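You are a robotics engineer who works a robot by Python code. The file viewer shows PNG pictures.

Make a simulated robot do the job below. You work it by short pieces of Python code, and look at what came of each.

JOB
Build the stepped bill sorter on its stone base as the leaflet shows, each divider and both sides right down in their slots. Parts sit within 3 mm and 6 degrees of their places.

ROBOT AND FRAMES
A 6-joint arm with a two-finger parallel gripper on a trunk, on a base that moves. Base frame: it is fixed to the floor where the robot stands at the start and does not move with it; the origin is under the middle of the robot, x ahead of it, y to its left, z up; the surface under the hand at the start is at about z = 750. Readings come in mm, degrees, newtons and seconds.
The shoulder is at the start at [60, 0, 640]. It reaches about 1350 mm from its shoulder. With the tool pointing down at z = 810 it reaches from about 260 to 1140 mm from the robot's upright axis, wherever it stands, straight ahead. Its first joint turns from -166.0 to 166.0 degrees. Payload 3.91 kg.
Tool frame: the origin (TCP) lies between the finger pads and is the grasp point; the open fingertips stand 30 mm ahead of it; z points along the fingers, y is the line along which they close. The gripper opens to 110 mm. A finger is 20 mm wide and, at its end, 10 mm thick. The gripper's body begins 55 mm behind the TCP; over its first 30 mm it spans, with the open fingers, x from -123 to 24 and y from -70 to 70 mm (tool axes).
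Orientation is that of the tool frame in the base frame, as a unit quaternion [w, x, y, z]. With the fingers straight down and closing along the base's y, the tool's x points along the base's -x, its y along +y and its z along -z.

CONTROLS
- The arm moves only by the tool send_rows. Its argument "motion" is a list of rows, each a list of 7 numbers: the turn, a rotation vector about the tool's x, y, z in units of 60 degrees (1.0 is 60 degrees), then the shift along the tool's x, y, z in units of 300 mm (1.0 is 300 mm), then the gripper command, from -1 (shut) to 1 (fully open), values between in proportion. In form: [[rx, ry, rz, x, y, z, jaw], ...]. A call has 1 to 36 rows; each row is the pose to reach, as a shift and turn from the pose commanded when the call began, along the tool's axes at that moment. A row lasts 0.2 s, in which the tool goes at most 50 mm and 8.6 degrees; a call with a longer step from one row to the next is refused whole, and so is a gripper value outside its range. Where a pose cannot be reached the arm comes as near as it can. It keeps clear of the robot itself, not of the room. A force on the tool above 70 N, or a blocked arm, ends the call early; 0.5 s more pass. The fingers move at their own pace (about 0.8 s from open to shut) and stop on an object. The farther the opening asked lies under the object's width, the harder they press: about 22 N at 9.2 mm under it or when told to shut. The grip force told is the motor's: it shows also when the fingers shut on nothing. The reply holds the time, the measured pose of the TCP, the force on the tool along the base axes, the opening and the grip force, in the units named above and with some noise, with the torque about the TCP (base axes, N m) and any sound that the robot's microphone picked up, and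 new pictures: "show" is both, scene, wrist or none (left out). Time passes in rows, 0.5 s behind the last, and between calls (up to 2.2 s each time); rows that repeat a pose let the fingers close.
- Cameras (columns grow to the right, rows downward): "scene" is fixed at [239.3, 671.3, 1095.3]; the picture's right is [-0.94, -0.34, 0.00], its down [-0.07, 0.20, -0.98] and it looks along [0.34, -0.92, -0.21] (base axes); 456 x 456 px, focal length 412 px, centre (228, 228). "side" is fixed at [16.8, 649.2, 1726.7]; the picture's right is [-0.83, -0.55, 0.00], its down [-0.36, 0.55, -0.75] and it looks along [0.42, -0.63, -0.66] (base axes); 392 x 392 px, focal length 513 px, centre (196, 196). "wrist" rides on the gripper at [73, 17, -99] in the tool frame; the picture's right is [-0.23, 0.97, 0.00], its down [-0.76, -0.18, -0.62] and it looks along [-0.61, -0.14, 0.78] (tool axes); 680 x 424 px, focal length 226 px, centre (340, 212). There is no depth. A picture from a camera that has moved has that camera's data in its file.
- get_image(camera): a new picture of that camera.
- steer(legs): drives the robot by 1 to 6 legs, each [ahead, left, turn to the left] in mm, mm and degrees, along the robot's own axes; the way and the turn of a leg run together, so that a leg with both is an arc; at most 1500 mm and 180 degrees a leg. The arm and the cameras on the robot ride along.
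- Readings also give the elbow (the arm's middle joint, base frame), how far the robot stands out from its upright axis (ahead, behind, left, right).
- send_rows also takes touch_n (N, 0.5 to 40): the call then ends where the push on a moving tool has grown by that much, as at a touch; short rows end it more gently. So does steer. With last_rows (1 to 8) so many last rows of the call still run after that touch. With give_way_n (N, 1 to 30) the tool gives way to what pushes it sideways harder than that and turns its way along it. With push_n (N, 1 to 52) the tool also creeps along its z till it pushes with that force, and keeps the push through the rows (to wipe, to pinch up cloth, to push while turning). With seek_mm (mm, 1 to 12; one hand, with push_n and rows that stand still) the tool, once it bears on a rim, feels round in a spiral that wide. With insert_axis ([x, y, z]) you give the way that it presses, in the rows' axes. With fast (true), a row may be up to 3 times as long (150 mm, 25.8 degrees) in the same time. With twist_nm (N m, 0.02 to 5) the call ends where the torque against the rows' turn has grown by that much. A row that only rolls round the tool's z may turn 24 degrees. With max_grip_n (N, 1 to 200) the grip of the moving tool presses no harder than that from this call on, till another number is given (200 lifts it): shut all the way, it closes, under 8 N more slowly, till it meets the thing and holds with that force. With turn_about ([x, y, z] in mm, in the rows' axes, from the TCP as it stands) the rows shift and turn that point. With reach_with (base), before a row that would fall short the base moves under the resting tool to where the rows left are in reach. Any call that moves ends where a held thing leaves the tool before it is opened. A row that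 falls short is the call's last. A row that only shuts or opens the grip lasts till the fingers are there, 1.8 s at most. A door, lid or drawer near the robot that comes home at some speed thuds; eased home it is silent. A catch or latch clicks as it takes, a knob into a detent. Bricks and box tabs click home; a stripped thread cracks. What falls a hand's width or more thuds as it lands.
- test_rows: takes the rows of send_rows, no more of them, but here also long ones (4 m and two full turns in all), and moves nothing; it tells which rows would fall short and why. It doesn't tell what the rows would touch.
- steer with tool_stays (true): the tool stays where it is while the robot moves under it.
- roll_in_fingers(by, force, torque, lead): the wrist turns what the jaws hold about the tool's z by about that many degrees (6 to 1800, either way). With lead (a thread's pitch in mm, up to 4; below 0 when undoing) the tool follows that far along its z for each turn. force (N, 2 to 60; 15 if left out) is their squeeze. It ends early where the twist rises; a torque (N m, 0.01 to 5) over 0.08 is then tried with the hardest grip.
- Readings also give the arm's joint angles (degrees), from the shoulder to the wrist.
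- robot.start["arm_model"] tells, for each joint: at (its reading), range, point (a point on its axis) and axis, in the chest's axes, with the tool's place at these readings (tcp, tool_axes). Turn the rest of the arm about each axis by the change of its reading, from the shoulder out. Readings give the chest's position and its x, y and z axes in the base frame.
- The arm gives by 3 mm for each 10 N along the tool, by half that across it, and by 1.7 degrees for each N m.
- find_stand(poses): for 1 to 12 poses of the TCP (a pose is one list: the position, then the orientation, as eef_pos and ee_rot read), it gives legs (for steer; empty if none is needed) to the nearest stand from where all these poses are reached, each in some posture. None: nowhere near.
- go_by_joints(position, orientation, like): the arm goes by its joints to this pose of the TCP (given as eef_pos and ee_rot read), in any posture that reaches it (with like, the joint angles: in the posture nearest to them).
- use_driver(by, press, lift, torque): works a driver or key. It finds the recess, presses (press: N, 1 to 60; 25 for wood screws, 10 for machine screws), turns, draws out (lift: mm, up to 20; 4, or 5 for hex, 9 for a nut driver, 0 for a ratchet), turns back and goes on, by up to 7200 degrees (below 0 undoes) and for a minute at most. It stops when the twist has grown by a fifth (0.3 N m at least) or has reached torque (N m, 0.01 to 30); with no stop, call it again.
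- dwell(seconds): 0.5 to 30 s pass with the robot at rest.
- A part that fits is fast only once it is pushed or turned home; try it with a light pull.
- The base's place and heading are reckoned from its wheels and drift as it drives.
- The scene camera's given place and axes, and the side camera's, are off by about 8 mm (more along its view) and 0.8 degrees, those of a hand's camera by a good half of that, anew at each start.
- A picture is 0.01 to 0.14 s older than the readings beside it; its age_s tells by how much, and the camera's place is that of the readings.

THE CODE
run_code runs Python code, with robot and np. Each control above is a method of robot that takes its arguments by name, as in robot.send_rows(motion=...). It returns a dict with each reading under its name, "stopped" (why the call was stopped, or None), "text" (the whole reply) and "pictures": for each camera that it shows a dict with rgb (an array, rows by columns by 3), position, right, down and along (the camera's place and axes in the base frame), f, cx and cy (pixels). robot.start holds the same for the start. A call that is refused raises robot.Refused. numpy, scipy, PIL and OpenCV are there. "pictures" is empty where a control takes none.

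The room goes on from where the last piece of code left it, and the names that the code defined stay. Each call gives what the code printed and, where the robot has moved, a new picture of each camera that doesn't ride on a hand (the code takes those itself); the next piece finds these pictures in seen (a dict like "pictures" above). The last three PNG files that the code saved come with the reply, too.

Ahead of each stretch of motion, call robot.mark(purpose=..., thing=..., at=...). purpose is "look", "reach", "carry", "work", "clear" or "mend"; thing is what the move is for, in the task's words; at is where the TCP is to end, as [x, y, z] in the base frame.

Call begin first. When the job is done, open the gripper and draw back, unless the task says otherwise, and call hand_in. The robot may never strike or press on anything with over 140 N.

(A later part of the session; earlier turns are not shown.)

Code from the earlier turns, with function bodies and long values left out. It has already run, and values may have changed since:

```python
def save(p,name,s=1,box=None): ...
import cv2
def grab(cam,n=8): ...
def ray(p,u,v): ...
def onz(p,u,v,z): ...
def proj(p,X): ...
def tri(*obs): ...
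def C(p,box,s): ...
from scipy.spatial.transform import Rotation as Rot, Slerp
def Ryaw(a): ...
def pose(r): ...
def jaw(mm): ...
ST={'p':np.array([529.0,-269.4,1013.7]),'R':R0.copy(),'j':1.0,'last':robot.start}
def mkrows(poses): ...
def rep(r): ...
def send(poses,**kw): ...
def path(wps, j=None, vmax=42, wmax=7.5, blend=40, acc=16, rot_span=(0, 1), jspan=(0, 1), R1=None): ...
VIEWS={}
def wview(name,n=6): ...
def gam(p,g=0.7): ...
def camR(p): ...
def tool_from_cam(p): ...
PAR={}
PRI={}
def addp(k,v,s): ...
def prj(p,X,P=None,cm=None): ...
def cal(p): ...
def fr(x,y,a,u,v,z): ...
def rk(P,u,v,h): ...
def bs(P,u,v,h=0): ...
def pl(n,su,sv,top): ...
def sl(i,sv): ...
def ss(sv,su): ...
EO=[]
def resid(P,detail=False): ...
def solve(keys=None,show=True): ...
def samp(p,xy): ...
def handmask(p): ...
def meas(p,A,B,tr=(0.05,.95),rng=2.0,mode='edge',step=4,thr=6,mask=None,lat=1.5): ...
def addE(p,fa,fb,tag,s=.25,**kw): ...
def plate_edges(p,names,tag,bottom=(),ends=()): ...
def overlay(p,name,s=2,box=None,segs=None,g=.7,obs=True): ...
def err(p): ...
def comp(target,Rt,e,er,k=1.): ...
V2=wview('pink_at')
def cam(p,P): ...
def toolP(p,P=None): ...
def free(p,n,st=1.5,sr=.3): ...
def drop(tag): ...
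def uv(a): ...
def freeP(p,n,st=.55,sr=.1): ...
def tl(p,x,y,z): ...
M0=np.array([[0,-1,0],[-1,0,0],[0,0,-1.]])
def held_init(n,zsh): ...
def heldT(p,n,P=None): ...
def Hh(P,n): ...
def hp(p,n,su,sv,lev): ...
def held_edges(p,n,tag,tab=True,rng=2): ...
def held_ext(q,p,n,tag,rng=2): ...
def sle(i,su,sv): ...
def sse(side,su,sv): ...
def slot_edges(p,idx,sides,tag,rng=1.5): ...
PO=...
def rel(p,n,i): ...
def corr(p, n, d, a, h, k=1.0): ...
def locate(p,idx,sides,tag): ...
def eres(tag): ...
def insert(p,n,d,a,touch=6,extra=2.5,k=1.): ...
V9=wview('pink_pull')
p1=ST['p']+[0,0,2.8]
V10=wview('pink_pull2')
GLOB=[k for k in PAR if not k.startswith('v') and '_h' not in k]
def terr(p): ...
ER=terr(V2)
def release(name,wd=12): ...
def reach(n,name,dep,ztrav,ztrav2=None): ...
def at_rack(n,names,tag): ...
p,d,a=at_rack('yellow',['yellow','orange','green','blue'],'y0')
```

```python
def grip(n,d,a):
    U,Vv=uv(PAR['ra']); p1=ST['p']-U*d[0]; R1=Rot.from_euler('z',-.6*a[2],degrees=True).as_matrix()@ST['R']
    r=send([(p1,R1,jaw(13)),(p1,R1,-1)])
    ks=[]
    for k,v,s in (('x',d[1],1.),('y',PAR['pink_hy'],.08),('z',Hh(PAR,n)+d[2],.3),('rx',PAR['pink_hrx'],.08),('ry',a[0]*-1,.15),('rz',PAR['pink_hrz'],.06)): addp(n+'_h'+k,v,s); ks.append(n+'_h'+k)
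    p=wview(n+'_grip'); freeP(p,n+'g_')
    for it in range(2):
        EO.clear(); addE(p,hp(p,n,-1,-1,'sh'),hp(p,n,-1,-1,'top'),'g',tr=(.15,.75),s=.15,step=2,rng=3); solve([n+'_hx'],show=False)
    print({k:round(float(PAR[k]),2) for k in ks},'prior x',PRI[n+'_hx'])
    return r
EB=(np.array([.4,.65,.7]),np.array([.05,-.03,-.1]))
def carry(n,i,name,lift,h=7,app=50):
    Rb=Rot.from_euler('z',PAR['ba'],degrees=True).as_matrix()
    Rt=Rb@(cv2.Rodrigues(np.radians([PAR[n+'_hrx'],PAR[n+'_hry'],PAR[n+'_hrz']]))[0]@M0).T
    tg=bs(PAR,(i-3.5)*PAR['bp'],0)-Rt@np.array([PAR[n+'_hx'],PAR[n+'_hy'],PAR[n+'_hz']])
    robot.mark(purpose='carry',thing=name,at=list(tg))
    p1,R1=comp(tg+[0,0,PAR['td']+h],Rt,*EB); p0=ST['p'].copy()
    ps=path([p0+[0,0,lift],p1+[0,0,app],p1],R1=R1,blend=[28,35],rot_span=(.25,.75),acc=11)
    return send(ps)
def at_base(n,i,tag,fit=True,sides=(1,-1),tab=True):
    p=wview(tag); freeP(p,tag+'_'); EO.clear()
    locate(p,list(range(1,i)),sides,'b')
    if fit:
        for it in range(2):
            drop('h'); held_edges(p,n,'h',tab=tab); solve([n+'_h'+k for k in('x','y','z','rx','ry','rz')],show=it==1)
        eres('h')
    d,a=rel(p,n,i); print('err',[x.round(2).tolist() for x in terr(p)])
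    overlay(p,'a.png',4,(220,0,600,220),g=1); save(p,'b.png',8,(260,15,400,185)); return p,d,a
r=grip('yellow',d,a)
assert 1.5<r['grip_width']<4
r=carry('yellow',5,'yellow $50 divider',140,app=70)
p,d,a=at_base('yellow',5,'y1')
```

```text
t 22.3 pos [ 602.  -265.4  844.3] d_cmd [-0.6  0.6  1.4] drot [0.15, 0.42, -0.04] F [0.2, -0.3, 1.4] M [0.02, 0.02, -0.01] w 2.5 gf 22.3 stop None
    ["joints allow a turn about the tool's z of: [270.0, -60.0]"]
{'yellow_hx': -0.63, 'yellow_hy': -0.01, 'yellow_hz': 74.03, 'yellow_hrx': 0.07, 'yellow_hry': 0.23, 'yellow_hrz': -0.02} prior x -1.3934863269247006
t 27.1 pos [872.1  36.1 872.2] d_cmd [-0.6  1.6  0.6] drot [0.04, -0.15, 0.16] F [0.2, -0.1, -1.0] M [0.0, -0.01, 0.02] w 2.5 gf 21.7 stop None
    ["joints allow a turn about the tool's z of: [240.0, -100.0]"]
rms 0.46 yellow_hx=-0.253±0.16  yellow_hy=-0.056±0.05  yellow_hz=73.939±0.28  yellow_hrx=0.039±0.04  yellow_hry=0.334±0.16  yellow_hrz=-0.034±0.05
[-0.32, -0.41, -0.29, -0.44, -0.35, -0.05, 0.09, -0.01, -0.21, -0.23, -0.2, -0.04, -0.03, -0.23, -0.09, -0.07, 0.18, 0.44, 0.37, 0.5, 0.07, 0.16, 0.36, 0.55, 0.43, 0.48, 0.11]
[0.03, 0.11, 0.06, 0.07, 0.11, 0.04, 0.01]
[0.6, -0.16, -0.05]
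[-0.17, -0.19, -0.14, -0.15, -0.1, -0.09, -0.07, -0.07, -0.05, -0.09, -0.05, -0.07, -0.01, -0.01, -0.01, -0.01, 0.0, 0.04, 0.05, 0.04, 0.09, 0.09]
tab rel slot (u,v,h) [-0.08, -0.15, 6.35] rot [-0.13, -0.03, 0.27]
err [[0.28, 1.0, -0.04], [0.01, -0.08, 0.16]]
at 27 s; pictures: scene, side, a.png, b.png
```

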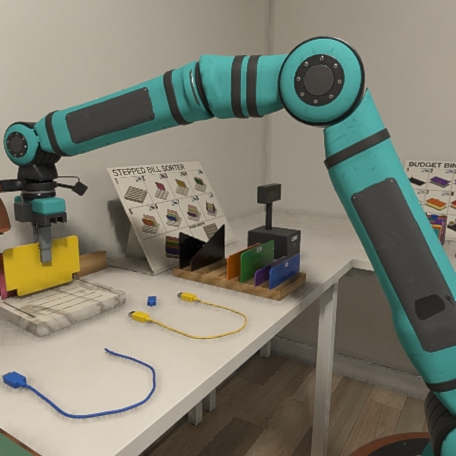

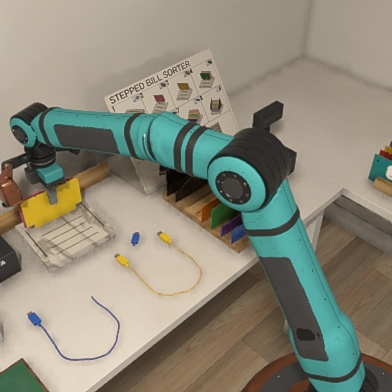

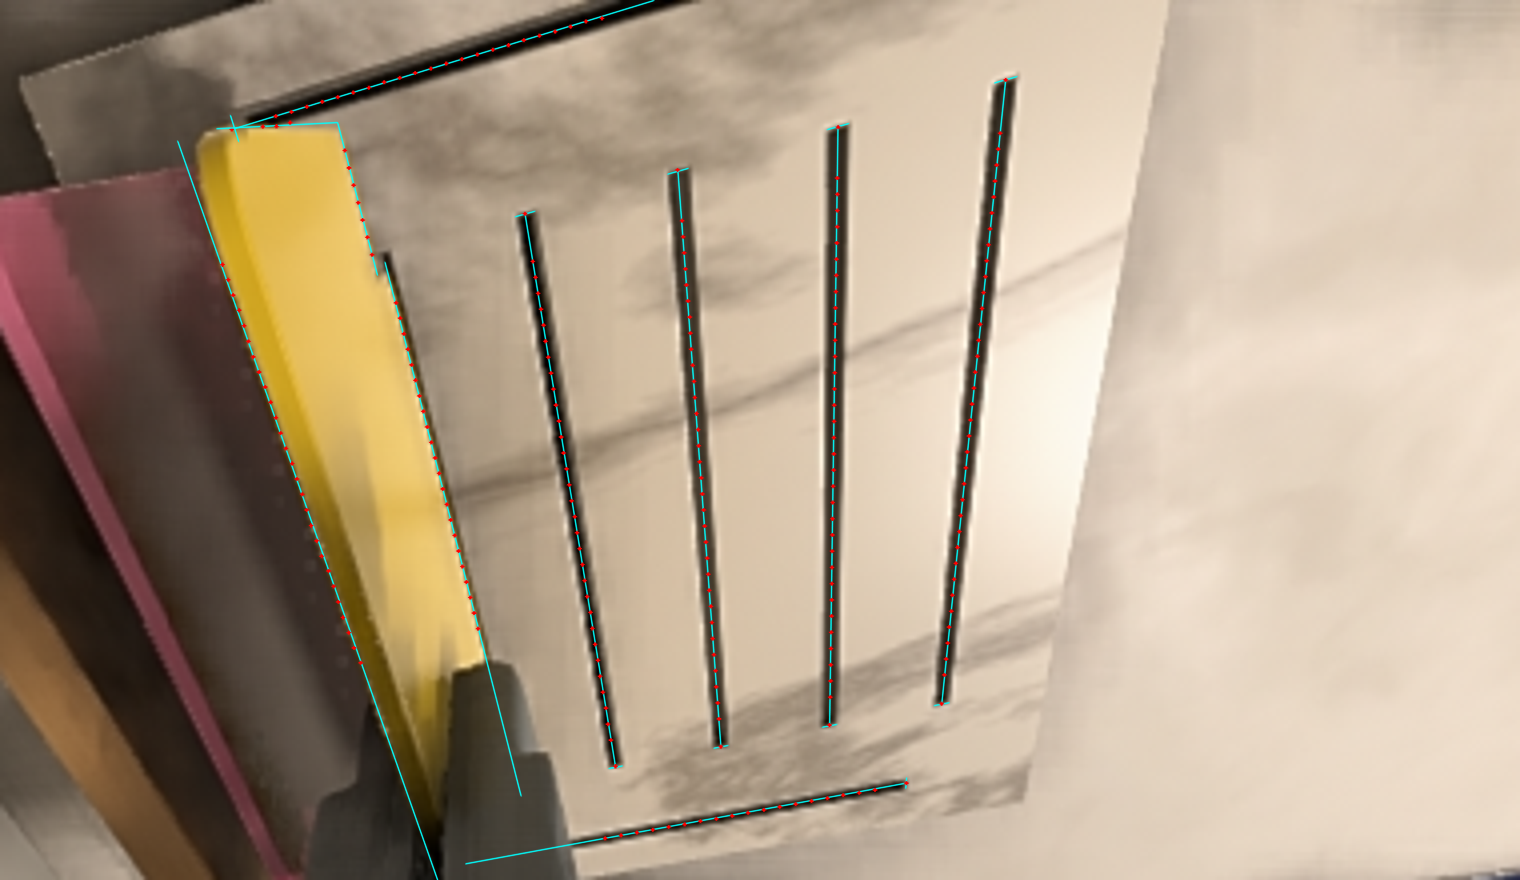

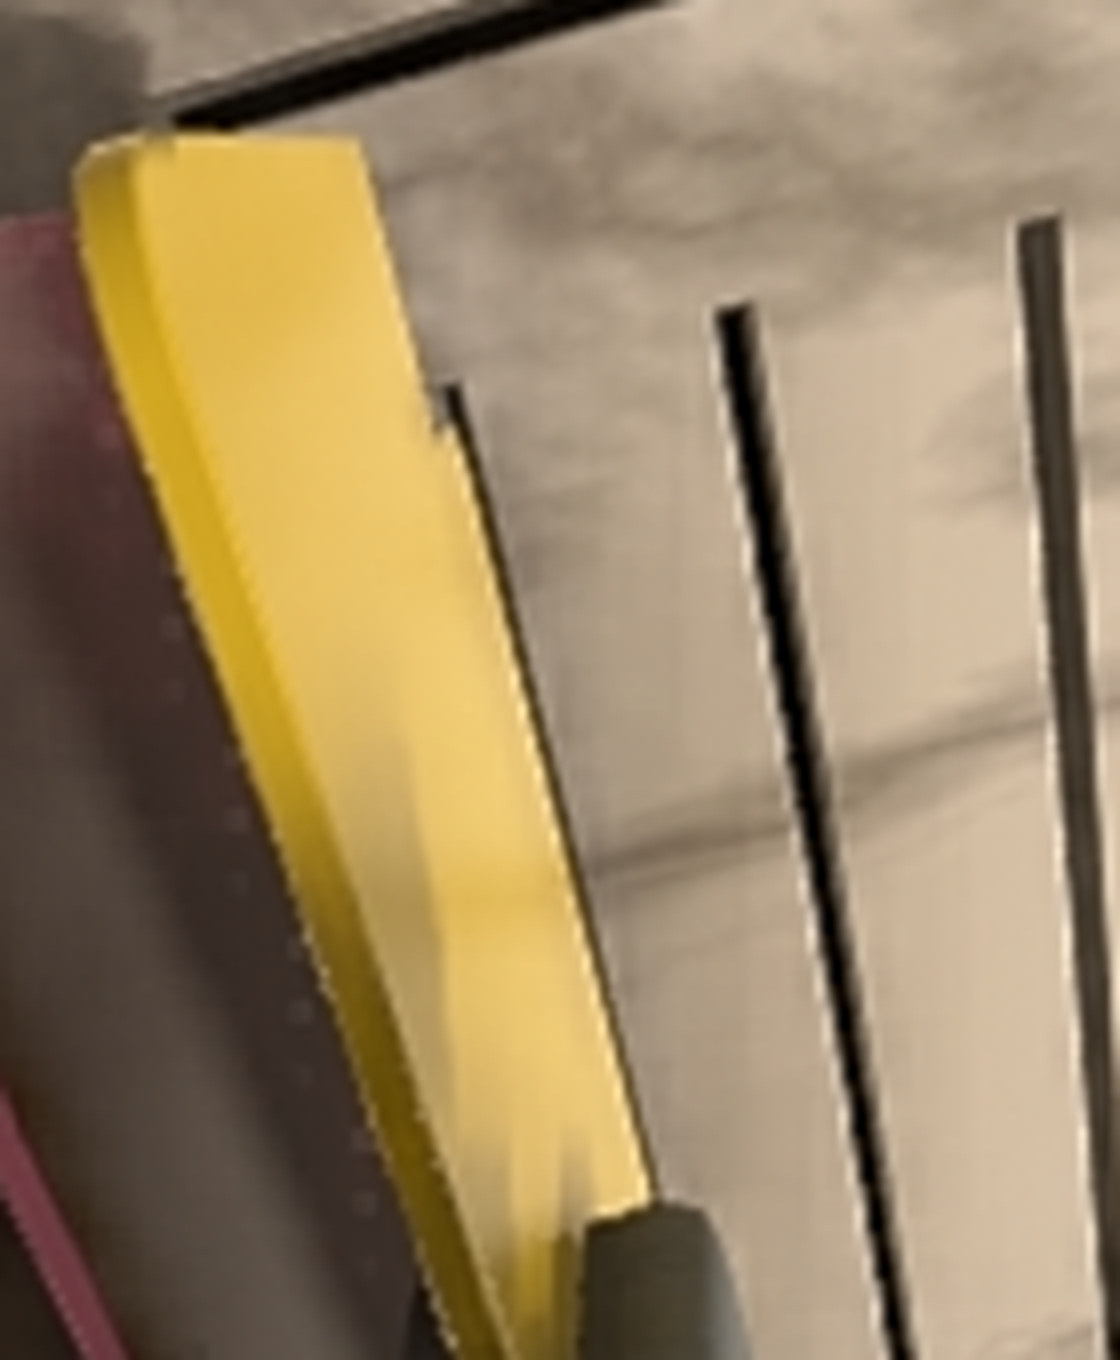

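```python
def held_edges(p,n,tag,tab=True,rng=2,etr=(.08,.5)):
    addE(p,hp(p,n,1,-1,'top'),hp(p,n,1,1,'top'),tag,tr=(.05,.36),rng=rng,s=.4)
    addE(p,hp(p,n,-1,-1,'sh'),hp(p,n,-1,-1,'in'),tag,tr=(.1,.9),s=.15,rng=rng)
    addE(p,hp(p,n,-1,-1,'sh'),hp(p,n,-1,-1,'top'),tag,tr=etr,s=.15,step=2,rng=3,lat=1)
    if tab: addE(p,hp(p,n,-1,-1,'tab'),hp(p,n,-1,1,'tab'),tag,tr=(.04,.9),s=.15,rng=min(rng,1.2))
for it in range(2):
    drop('h'); held_edges(p,'yellow','h'); solve(['yellow_h'+k for k in('x','y','z','rx','ry','rz')])
eres('h'); d,a=rel(p,'yellow',5)
overlay(p,'a.png',14,(260,20,340,85),g=1); overlay(VIEWS['yellow_grip'],'b.png',14,(260,20,340,85),g=1,segs=[(hp(VIEWS['yellow_grip'],'yellow',-1,-1,'sh')(PAR),hp(VIEWS['yellow_grip'],'yellow',-1,-1,'top')(PAR))])
```

```text
rms 0.55 yellow_hx=0.546±0.12  yellow_hy=-0.050±0.05  yellow_hz=73.954±0.28  yellow_hrx=0.044±0.05  yellow_hry=0.422±0.21  yellow_hrz=-0.035±0.05
rms 0.69 yellow_hx=1.056±0.16  yellow_hy=-0.009±0.05  yellow_hz=74.085±0.28  yellow_hrx=0.109±0.05  yellow_hry=1.429±0.33  yellow_hrz=0.019±0.05
[-0.59, -0.61, -0.53, -0.7, -0.59, -0.41, -0.06, -0.09, -0.25, -0.39, -0.35, -0.21, -0.06, -0.23, -0.16, -0.17, 0.06, 0.25, 0.52, 0.5, 0.15, 0.18, 0.32, 0.54, 0.7, 0.58, 0.24]
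[0.0, -0.02, 0.03, -0.02, 0.12, 0.02, 0.09]
[0.4, 0.15, -0.08, -0.39]
[-0.2, -0.2, -0.17, -0.16, -0.12, -0.08, -0.05, -0.04, -0.03, -0.03, -0.04, -0.03, 0.02, 0.03, 0.04, 0.05, 0.05, 0.11, 0.12, 0.12, 0.15, 0.18, 0.18]
tab rel slot (u,v,h) [-0.1, -1.78, 6.2] rot [-1.22, -0.1, 0.22]
at 27 s; pictures: a.png, b.png
```

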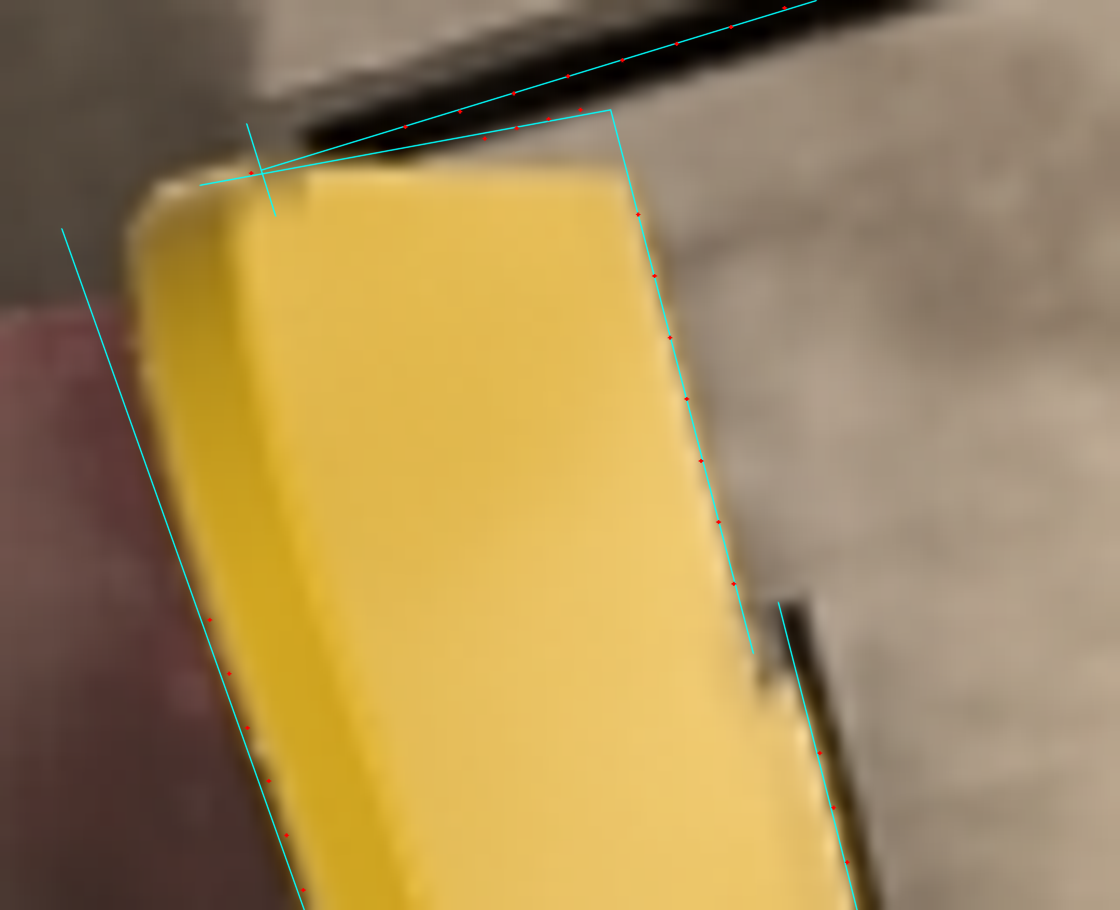

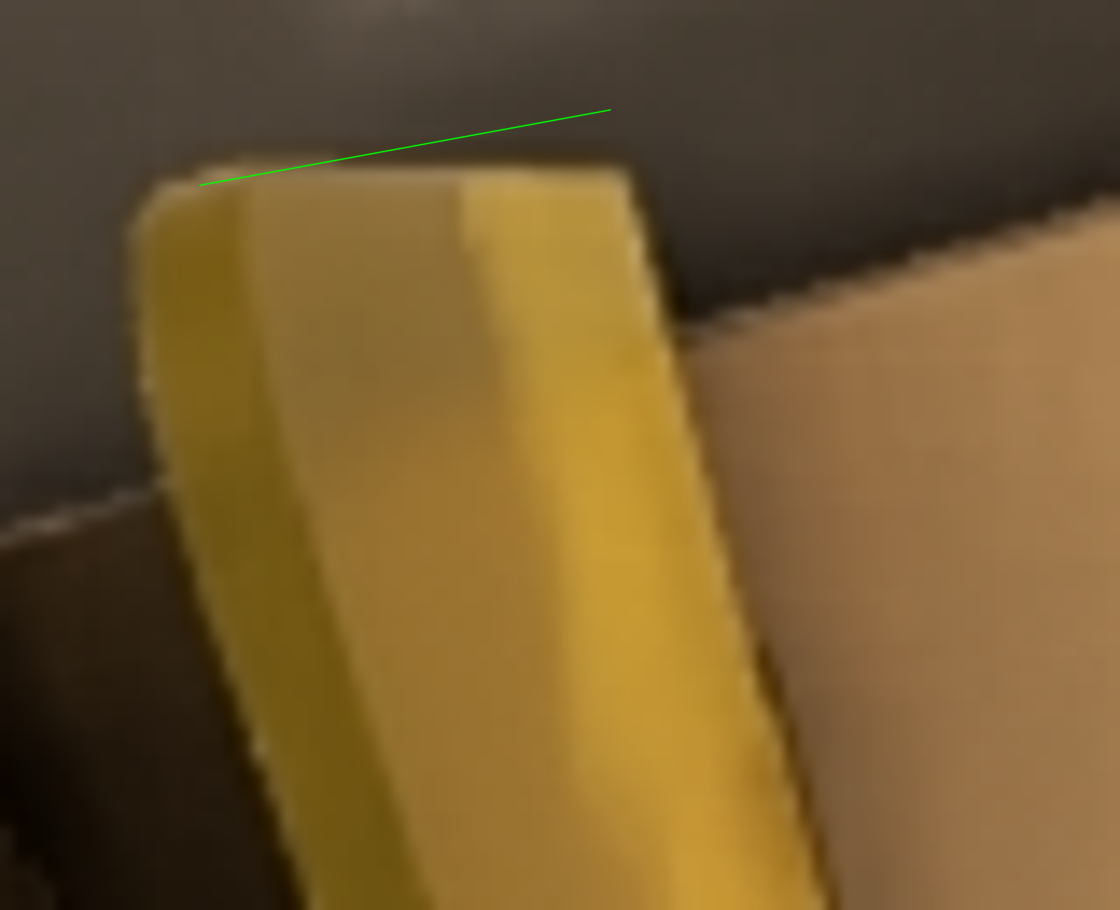

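```python
def held_edges(p,n,tag,tab=True,rng=1.5):
    addE(p,hp(p,n,1,-1,'top'),hp(p,n,1,1,'top'),tag,tr=(.05,.36),rng=rng,s=.4)
    addE(p,hp(p,n,-1,-1,'sh'),hp(p,n,-1,-1,'in'),tag,tr=(.1,.9),s=.15,rng=rng)
    g=VIEWS[n+'_grip']; addE(g,hp(g,n,-1,-1,'sh'),hp(g,n,-1,-1,'top'),tag,tr=(.1,.75),s=.15,step=2,rng=2.5,lat=1)
    if tab: addE(p,hp(p,n,-1,-1,'tab'),hp(p,n,-1,1,'tab'),tag,tr=(.04,.9),s=.2,rng=min(rng,1.2))
ks=['yellow_h'+k for k in('x','y','z','rx','ry','rz')]
for k in ks: PAR[k]=PRI[k]
PAR['yellow_hx']=-.63
for it in range(2):
    drop('h'); held_edges(p,'yellow','h'); solve(ks)
eres('h'); d,a=rel(p,'yellow',5)
def chk(p,n): overlay(p,'b.png',12,(255,15,355,105),g=1,segs=[(hp(p,n,-1,-1,'sh')(PAR),hp(p,n,-1,-1,'top')(PAR))])
chk(p,'yellow')
```

```text
rms 0.38 yellow_hx=-0.851±0.08  yellow_hy=-0.080±0.06  yellow_hz=73.862±0.30  yellow_hrx=0.031±0.05  yellow_hry=-0.100±0.11  yellow_hrz=-0.062±0.05
rms 0.38 yellow_hx=-0.852±0.08  yellow_hy=-0.079±0.06  yellow_hz=73.861±0.30  yellow_hrx=0.031±0.05  yellow_hry=-0.102±0.11  yellow_hrz=-0.061±0.05
[-0.18, -0.3, -0.17, -0.32, -0.23, 0.07, 0.19, 0.07, -0.13, -0.14, -0.12, 0.03, 0.04, -0.19, -0.03, -0.01, 0.23, 0.48, 0.4, 0.53, 0.09, 0.19, 0.39, 0.54, 0.42, 0.46, 0.09]
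[0.01, 0.08, 0.04, 0.07, 0.1, 0.03, -0.03]
[-0.15, -0.11, -0.05, -0.0, 0.02, 0.07, 0.07, 0.08]
[-0.18, -0.2, -0.16, -0.15, -0.1, -0.08, -0.08, -0.08, -0.07, -0.1, -0.08, -0.05, -0.03, -0.02, -0.02, -0.02, 0.03, 0.03, 0.03, 0.06, 0.08, 0.07]
tab rel slot (u,v,h) [-0.06, 0.58, 6.43] rot [0.31, -0.02, 0.3]
at 27 s; pictures: b.png
```

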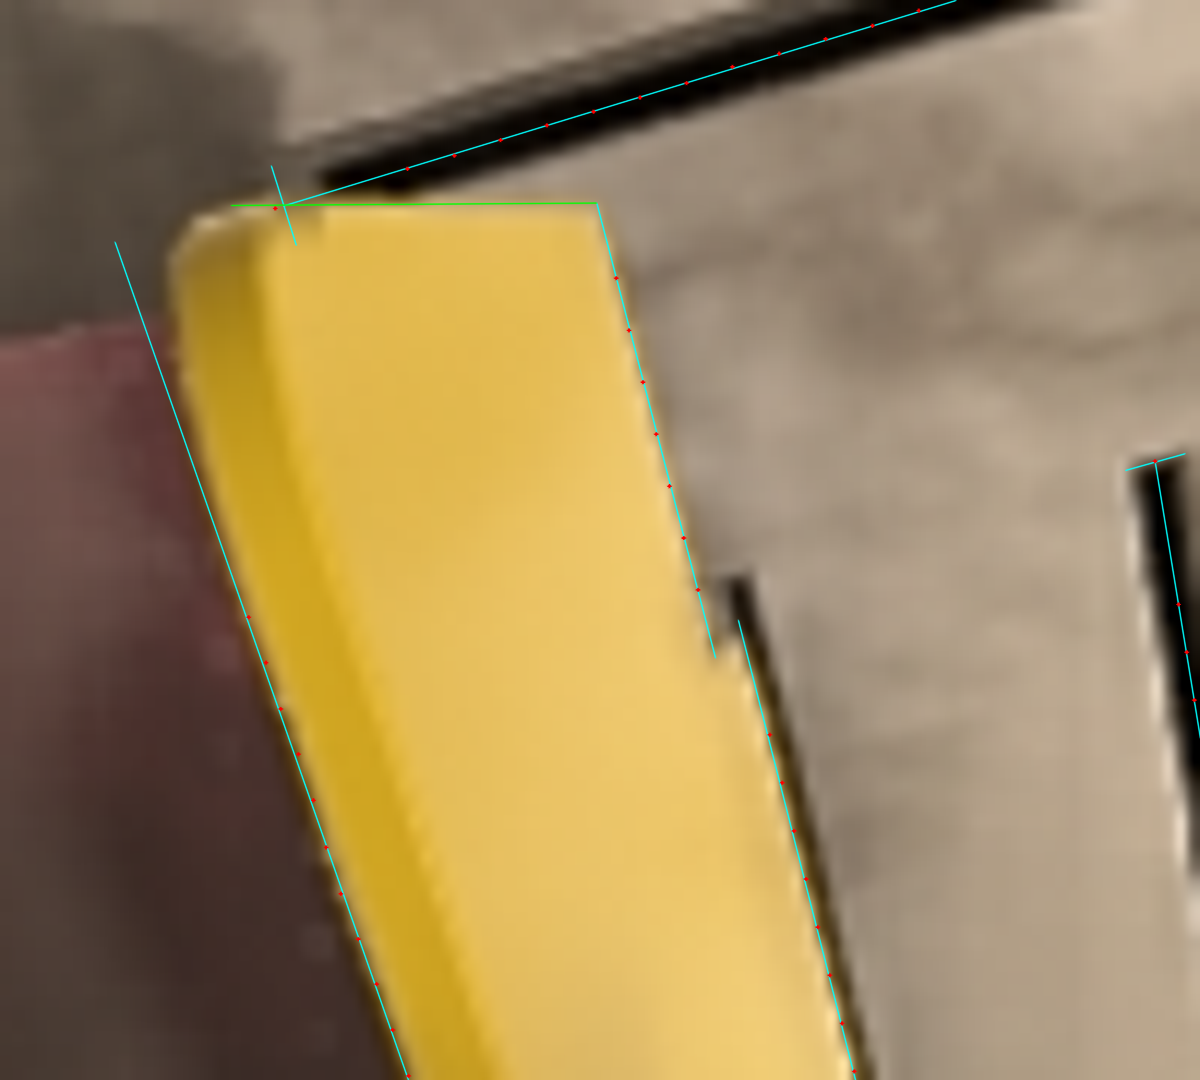

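```python
def insert(p,n,d,a,touch=8,extra=4.,k=1.):
    h=min(d[2]-.3,2.0); p1,R1=corr(p,n,d,a,h,k); j=ST['j']
    zs=[(d[2]-h)/2,0,-1.6,-3.3,-6]+list(np.linspace(-6,-(h+PAR['td']+extra),5)[1:])
    r=send([(p1+[0,0,z],R1,j) for z in zs],touch_n=touch)
    if r['stopped']: ST['p'][2]=r['eef_pos'][2]-1.2-.45*max(0,r['force'][2])
    return r
r=insert(p,'yellow',d,a*[.7,0,1])
p,d,a=at_base('yellow',5,'y2',fit=False); S=grab('scene',4); save(S,'b.png',7,(0,215,135,345))
```

```text
t 29.4 pos [874.1  34.9 846.4] d_cmd [1.4 0.6 2.2] drot [-0.26, -0.3, 0.05] F [1.5, 0.0, 2.7] M [-0.23, -0.09, 0.05] w 2.5 gf 21.5 stop None
    ["joints allow a turn about the tool's z of: [240.0, -100.0]"]
tab rel slot (u,v,h) [-0.33, -0.55, -18.12] rot [0.04, -0.11, -0.13]
err [[-0.31, 0.68, 2.81], [-0.07, -0.16, 0.03]]
at 29 s; pictures: scene, side, a.png, b.png
```

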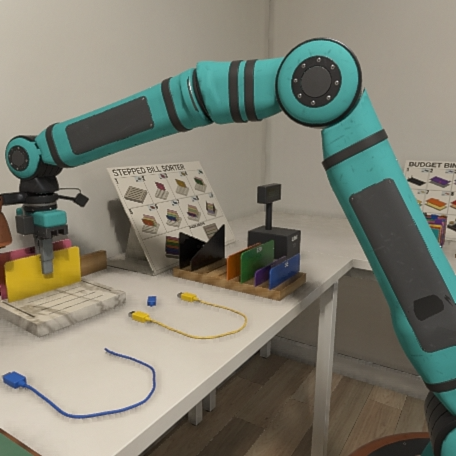

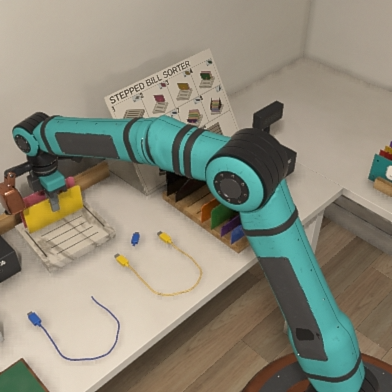

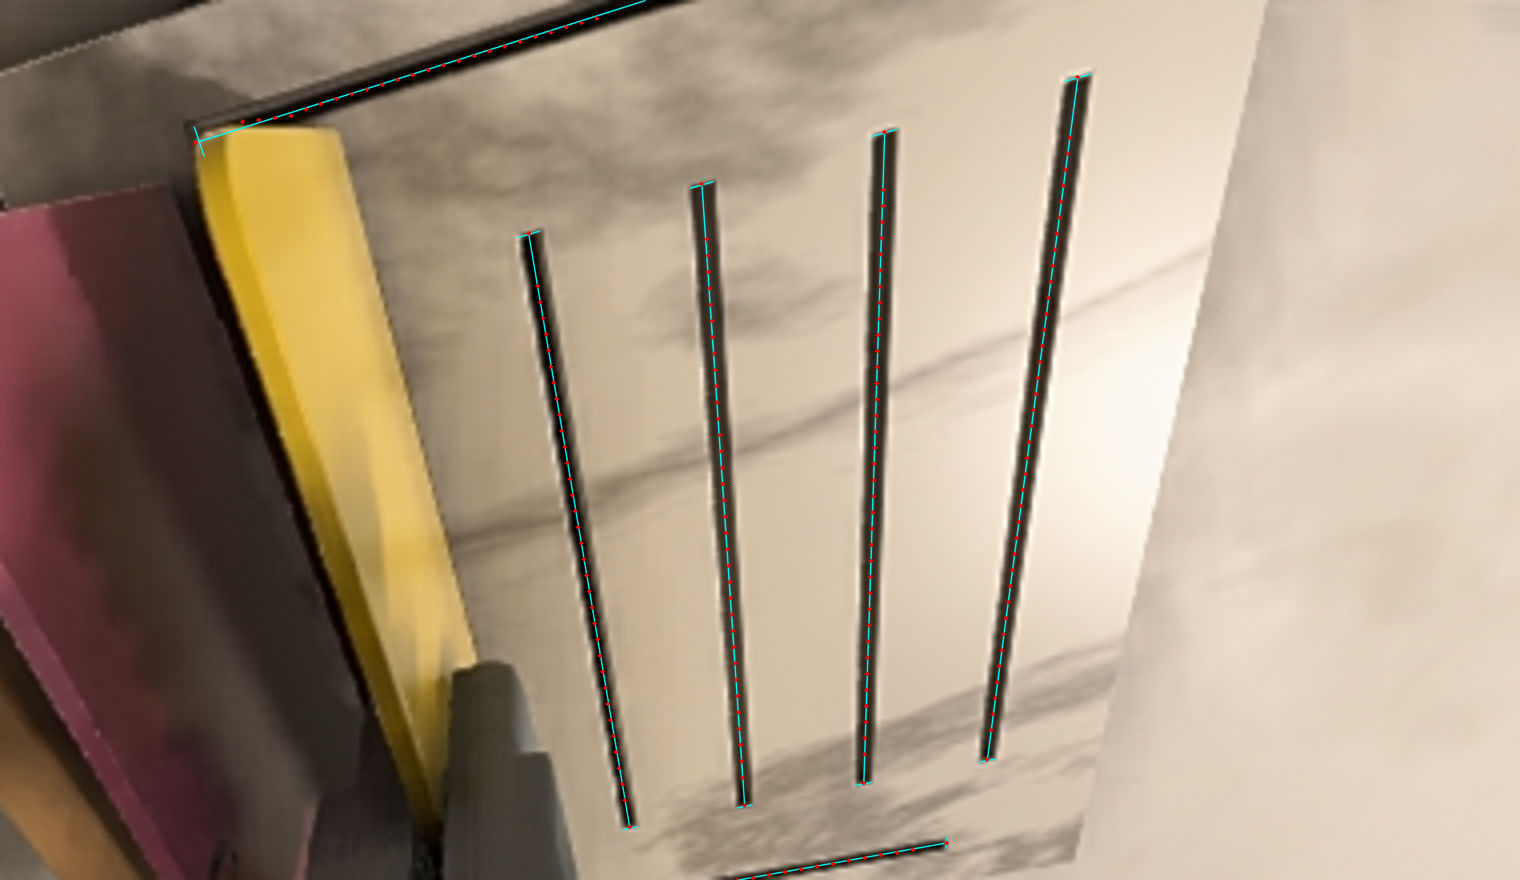

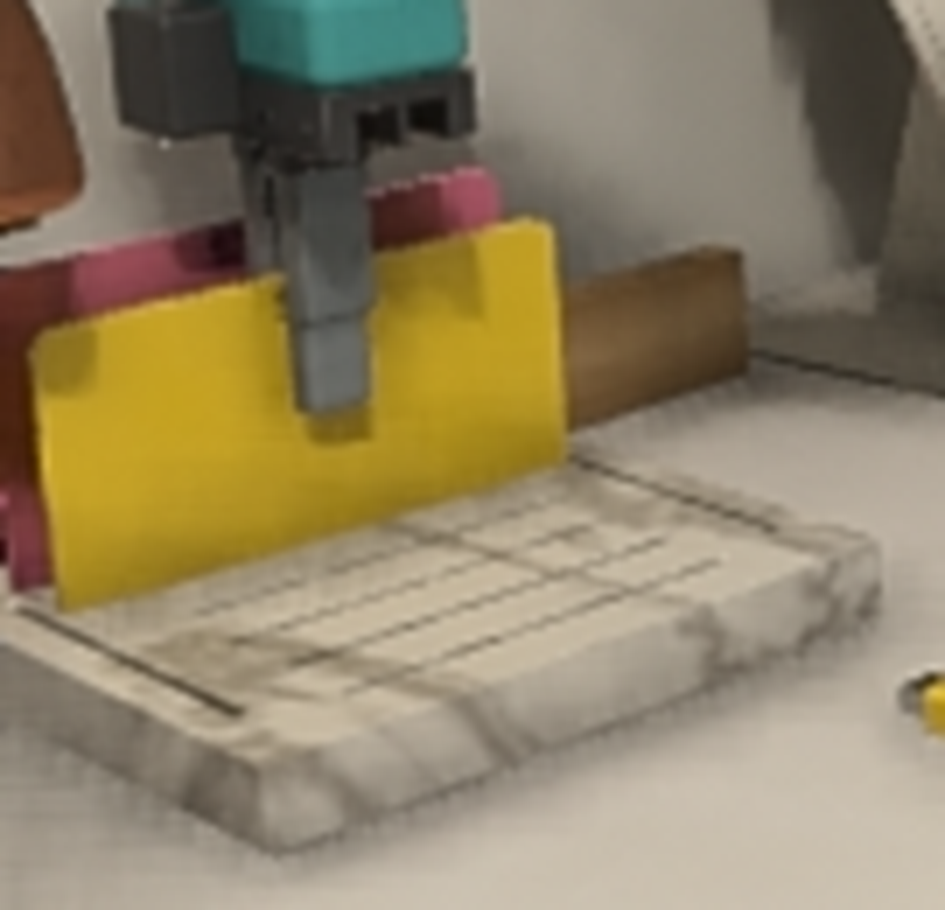

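```python
def press(name,dz=3.5):
    robot.mark(purpose='work',thing=name,at=list(ST['last']['eef_pos']))
    return send([(ST['p']+[0,0,-dz*.55],ST['R'],-1),(ST['p']+[0,0,-dz],ST['R'],-1)])
r=press('yellow $50 divider')
p,d,a=at_base('yellow',5,'y3',fit=False)
```

```text
t 30.0 pos [874.   35.1 846.2] d_cmd [1.3 0.8 5.5] drot [-0.33, -0.21, 0.05] F [1.6, 0.8, 9.3] M [-0.26, -0.03, 0.06] w 2.5 gf 21.8 stop None
    ["joints allow a turn about the tool's z of: [240.0, -100.0]"]
tab rel slot (u,v,h) [-0.34, -0.62, -18.35] rot [-0.09, -0.15, -0.14]
err [[-0.34, 0.83, 6.08], [-0.2, -0.16, 0.02]]
at 30 s; pictures: scene, side, a.png, b.png
```

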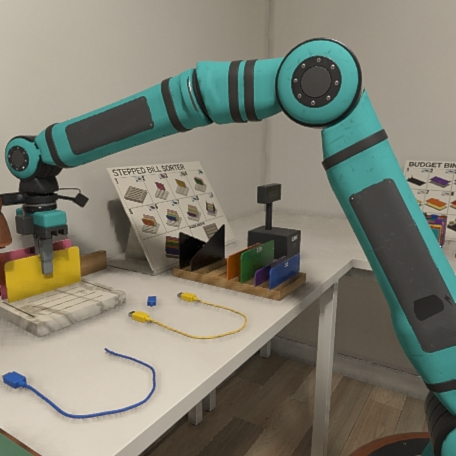

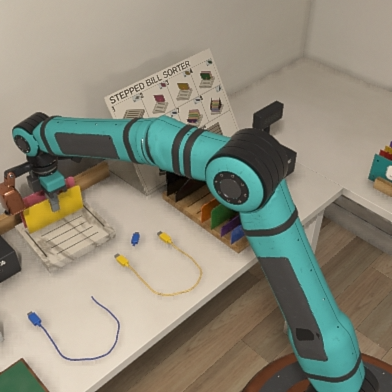

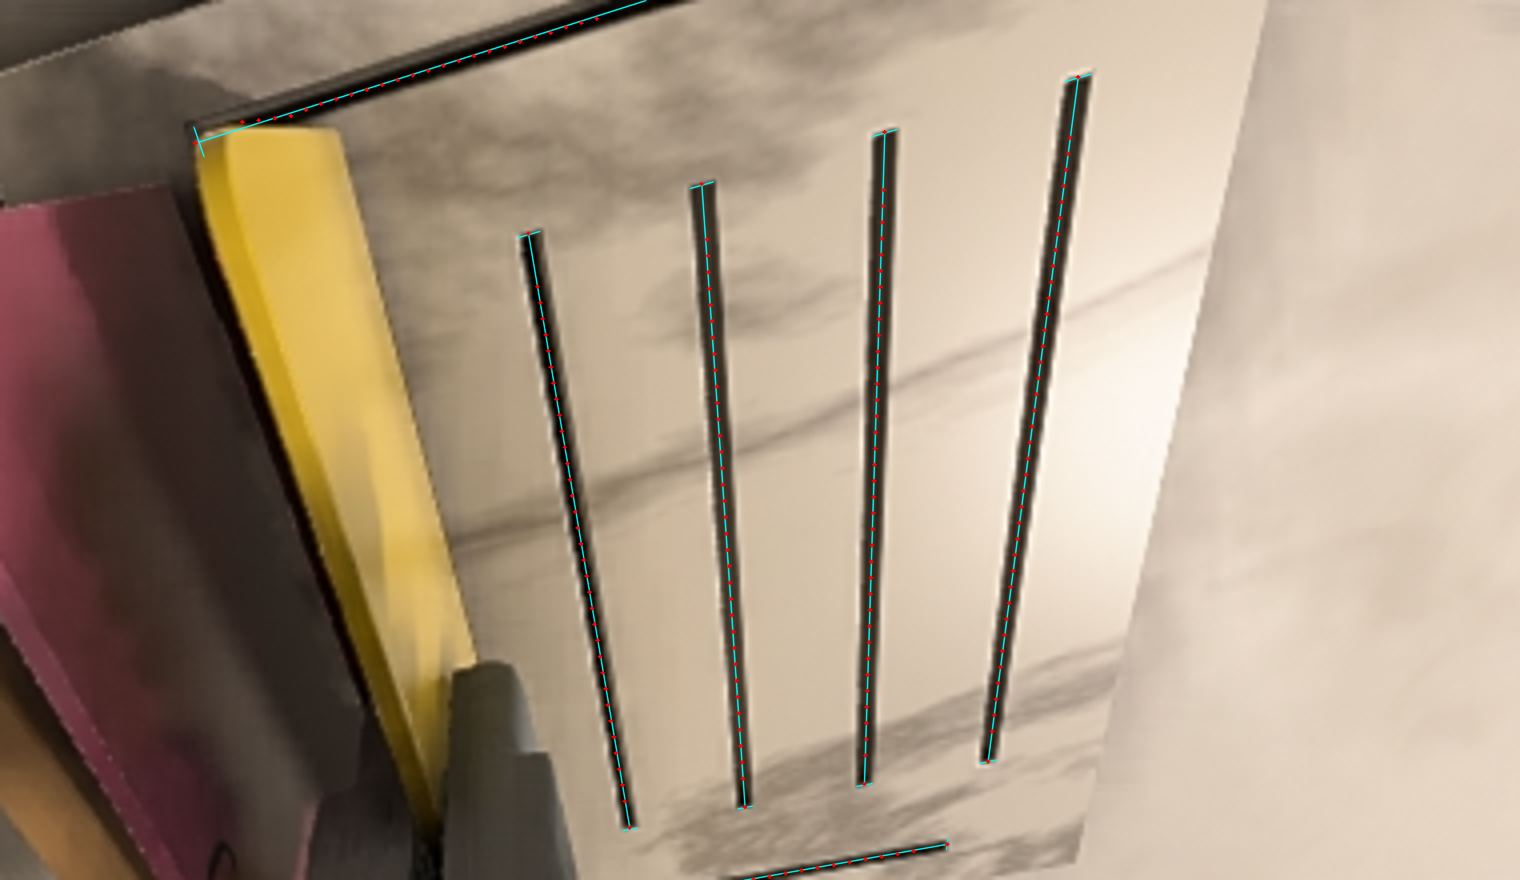

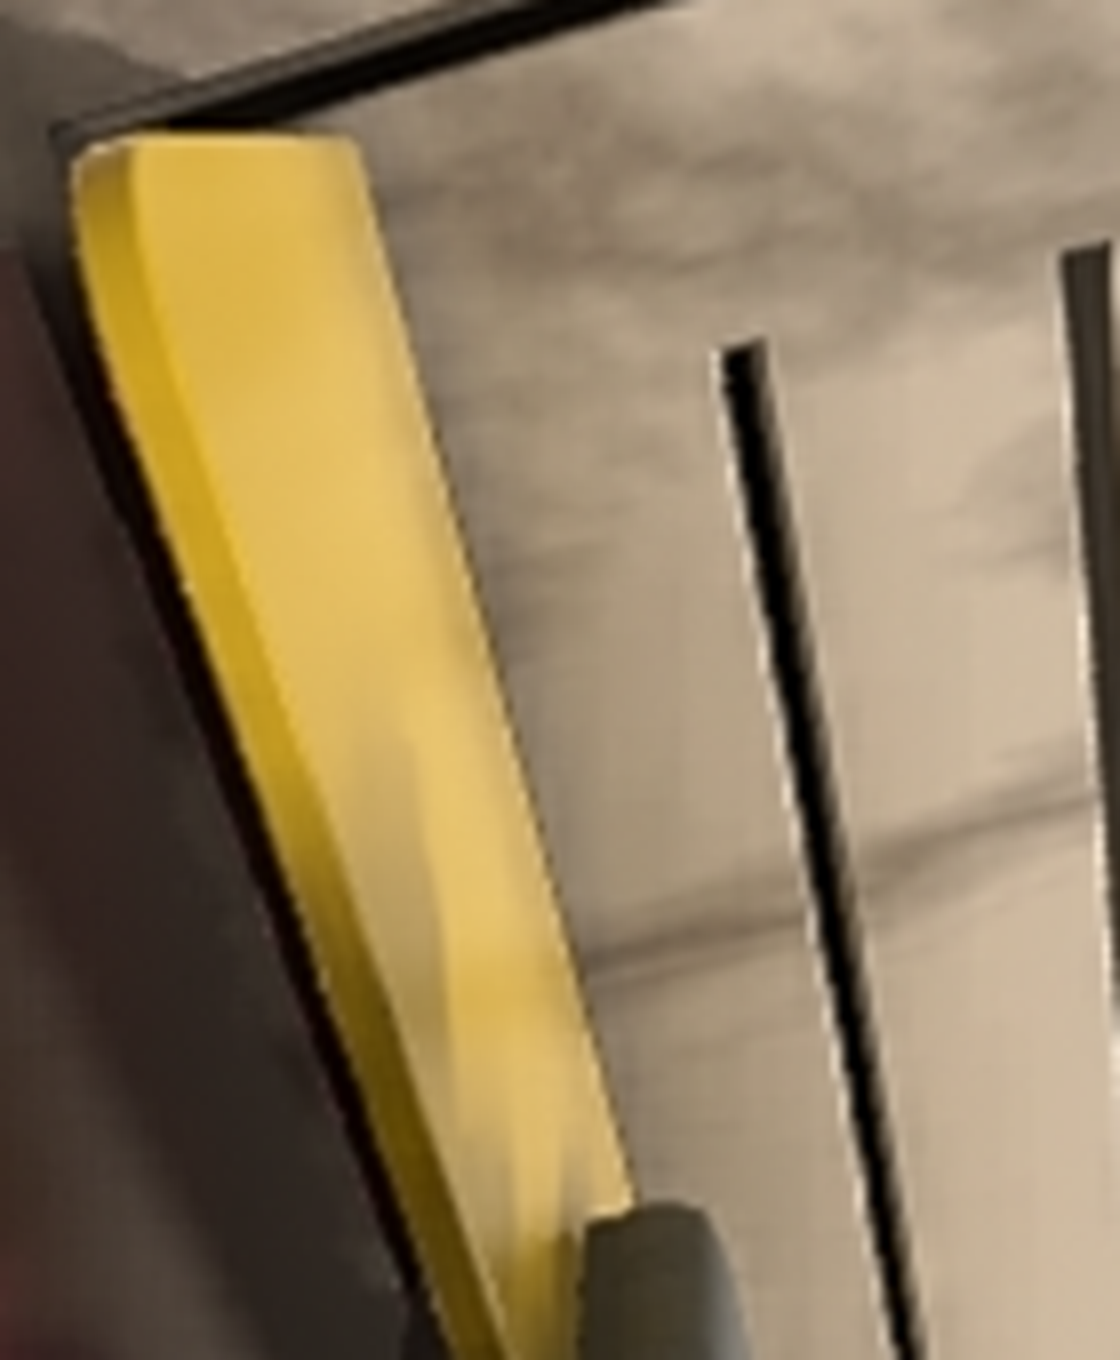

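```python
def release(name,wd=12):
    robot.mark(purpose='clear',thing=name,at=list(ST['p']+[0,0,70]))
    p1=ST['p']+[0,0,.42*max(0,ST['last']['force'][2])]
    return send([(p1,ST['R'],-1),(p1,ST['R'],jaw(wd))])
ER=(np.array([-1.1,.4,1.2]),np.array([.1,-.05,-.3]))
r=release('yellow $50 divider'); assert r['grip_width']>8
r=reach('green','green $20 divider',8,925,915)
p,d,a=at_rack('green',['green','orange','purple','blue'],'g0')
```

```text
t 30.9 pos [872.2  36.2 846.7] d_cmd [-0.5  1.9  2.1] drot [-0.15, -0.07, 0.05] F [-0.8, 0.0, -0.6] M [0.01, 0.0, -0.02] w 12.5 gf 0.1 stop None
    ["joints allow a turn about the tool's z of: [240.0, -100.0]"]
t 35.6 pos [ 496.2 -241.   832.1] d_cmd [-1.2  1.   0.1] drot [-0.13, 0.06, -0.3] F [0.9, -0.1, -0.8] M [-0.01, -0.01, 0.02] w 20.6 gf 0.0 stop None
    ["joints allow a turn about the tool's z of: [280.0, -60.0]"]
tool rel plate top [-0.34, 1.01, -7.83] [-0.23, -0.07, -0.07] rms 0.61 err [[-1.22, 1.46, 1.37], [-0.14, -0.07, -0.37]]
at 36 s; pictures: scene, side, a.png
```

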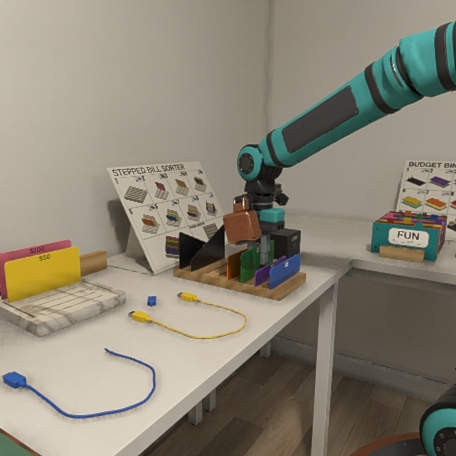

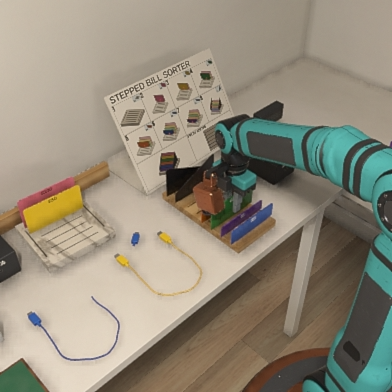

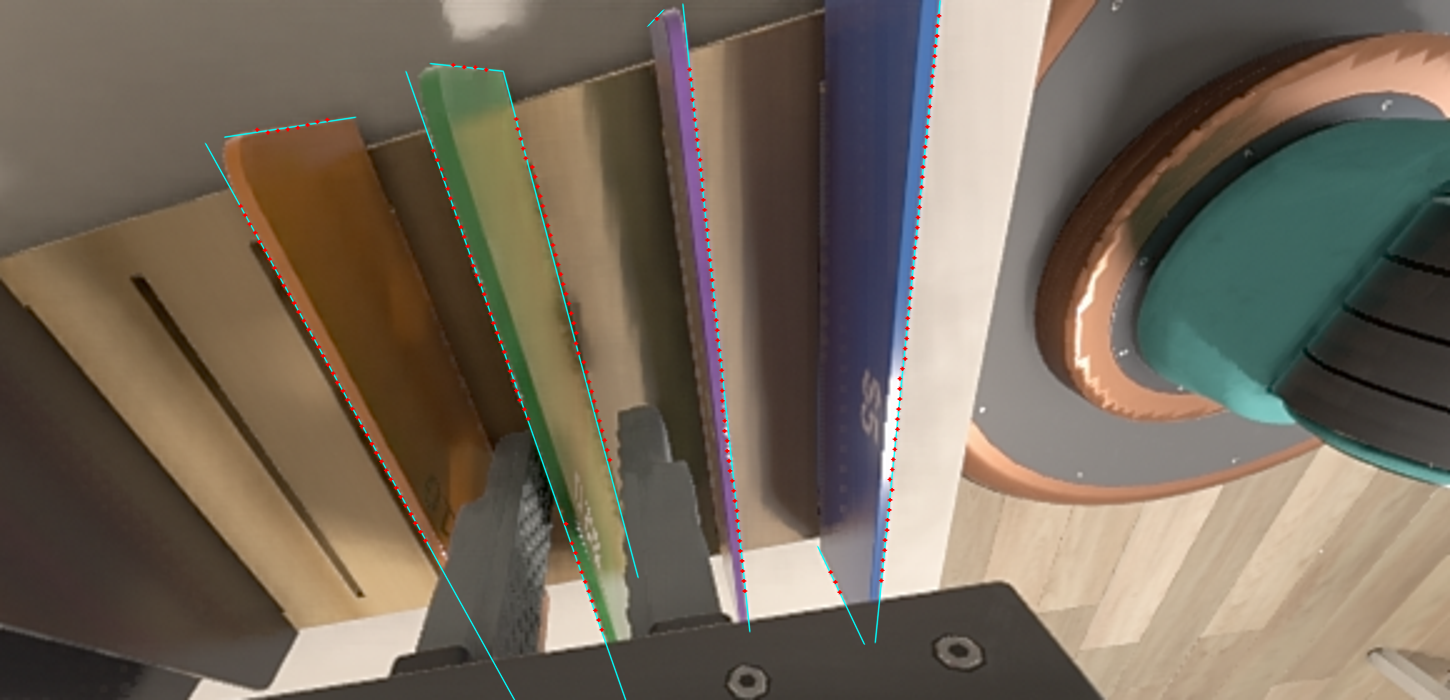

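```python
def grip(n,d,a):
    U,Vv=uv(PAR['ra']); p1=ST['p']-U*d[0]; R1=Rot.from_euler('z',-.6*a[2],degrees=True).as_matrix()@ST['R']
    r=send([(p1,R1,jaw(13)),(p1,R1,-1)])
    ks=[]
    for k,v,s in (('x',d[1],1.),('y',-.04,.08),('z',Hh(PAR,n)+d[2]-.8,.3),('rx',.05,.08),('ry',a[0],.15),('rz',-.04,.06)): addp(n+'_h'+k,v,s); ks.append(n+'_h'+k)
    p=wview(n+'_grip'); freeP(p,n+'g_')
    for it in range(2):
        EO.clear(); addE(p,hp(p,n,-1,-1,'sh'),hp(p,n,-1,-1,'top'),'g',tr=(.15,.75),s=.15,step=2,rng=3); solve([n+'_hx'],show=False)
    print({k:round(float(PAR[k]),2) for k in ks},'prior x',PRI[n+'_hx'])
    return r
EB=(np.array([.2,1.0,.1]),np.array([.03,-.06,.12]))
r=grip('green',d,a)
assert 1.5<r['grip_width']<4
r=carry('green',4,'green $20 divider',110,h=6,app=55)
p,d,a=at_base('green',4,'g1'); chk(p,'green')
```

```text
t 36.3 pos [ 497.4 -240.3  833. ] d_cmd [-0.4  1.8  1. ] drot [-0.04, 0.13, 0.14] F [0.2, 0.4, 0.5] M [-0.02, 0.02, -0.1] w 2.4 gf 21.5 stop None
    ["joints allow a turn about the tool's z of: [280.0, -60.0]"]
{'green_hx': 0.92, 'green_hy': -0.04, 'green_hz': 62.46, 'green_hrx': 0.05, 'green_hry': -0.23, 'green_hrz': -0.04} prior x 1.0097211031417936
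t 40.4 pos [847.2  47.5 860.8] d_cmd [-0.2  3.8  1.2] drot [0.19, 0.08, -0.01] F [-0.1, -1.1, 0.8] M [0.05, 0.0, 0.02] w 2.4 gf 21.7 stop None
    ["joints allow a turn about the tool's z of: [240.0, -100.0]"]
rms 0.64 green_hx=0.934±0.07  green_hy=-0.089±0.06  green_hz=62.360±0.28  green_hrx=0.027±0.06  green_hry=-0.254±0.11  green_hrz=-0.070±0.05
[-0.54, -0.48, -0.12, -0.28, -0.5, -0.45, -0.46, -0.58, -0.44, -0.22, -0.44, -0.44, -0.4, -0.34, -0.47, -0.29, -0.15, -0.32, -0.25, 0.99, 0.98, 1.13, 1.21, 0.96, 0.96, 1.03, 1.2, 0.73, 0.98]
[0.12, 0.02, 0.0, 0.12, 0.23, 0.12, 0.13, -0.52]
[-0.26, 0.24, 0.14, -0.12, -0.33, 0.22, 0.17, -0.12]
[-0.2, -0.15, -0.12, -0.27, -0.15, -0.06, -0.03, -0.09, -0.05, -0.1, 0.12, -0.23, -0.01, 0.02, -0.05, -0.14, 0.02, -0.16, 0.06, 0.04, -0.1, 0.1]
tab rel slot (u,v,h) [-1.54, 1.24, 7.43] rot [0.07, 0.18, -0.13]
err [[-0.78, 2.5, 1.43], [0.12, 0.08, -0.04]]
at 40 s; pictures: scene, side, a.png, b.png
```

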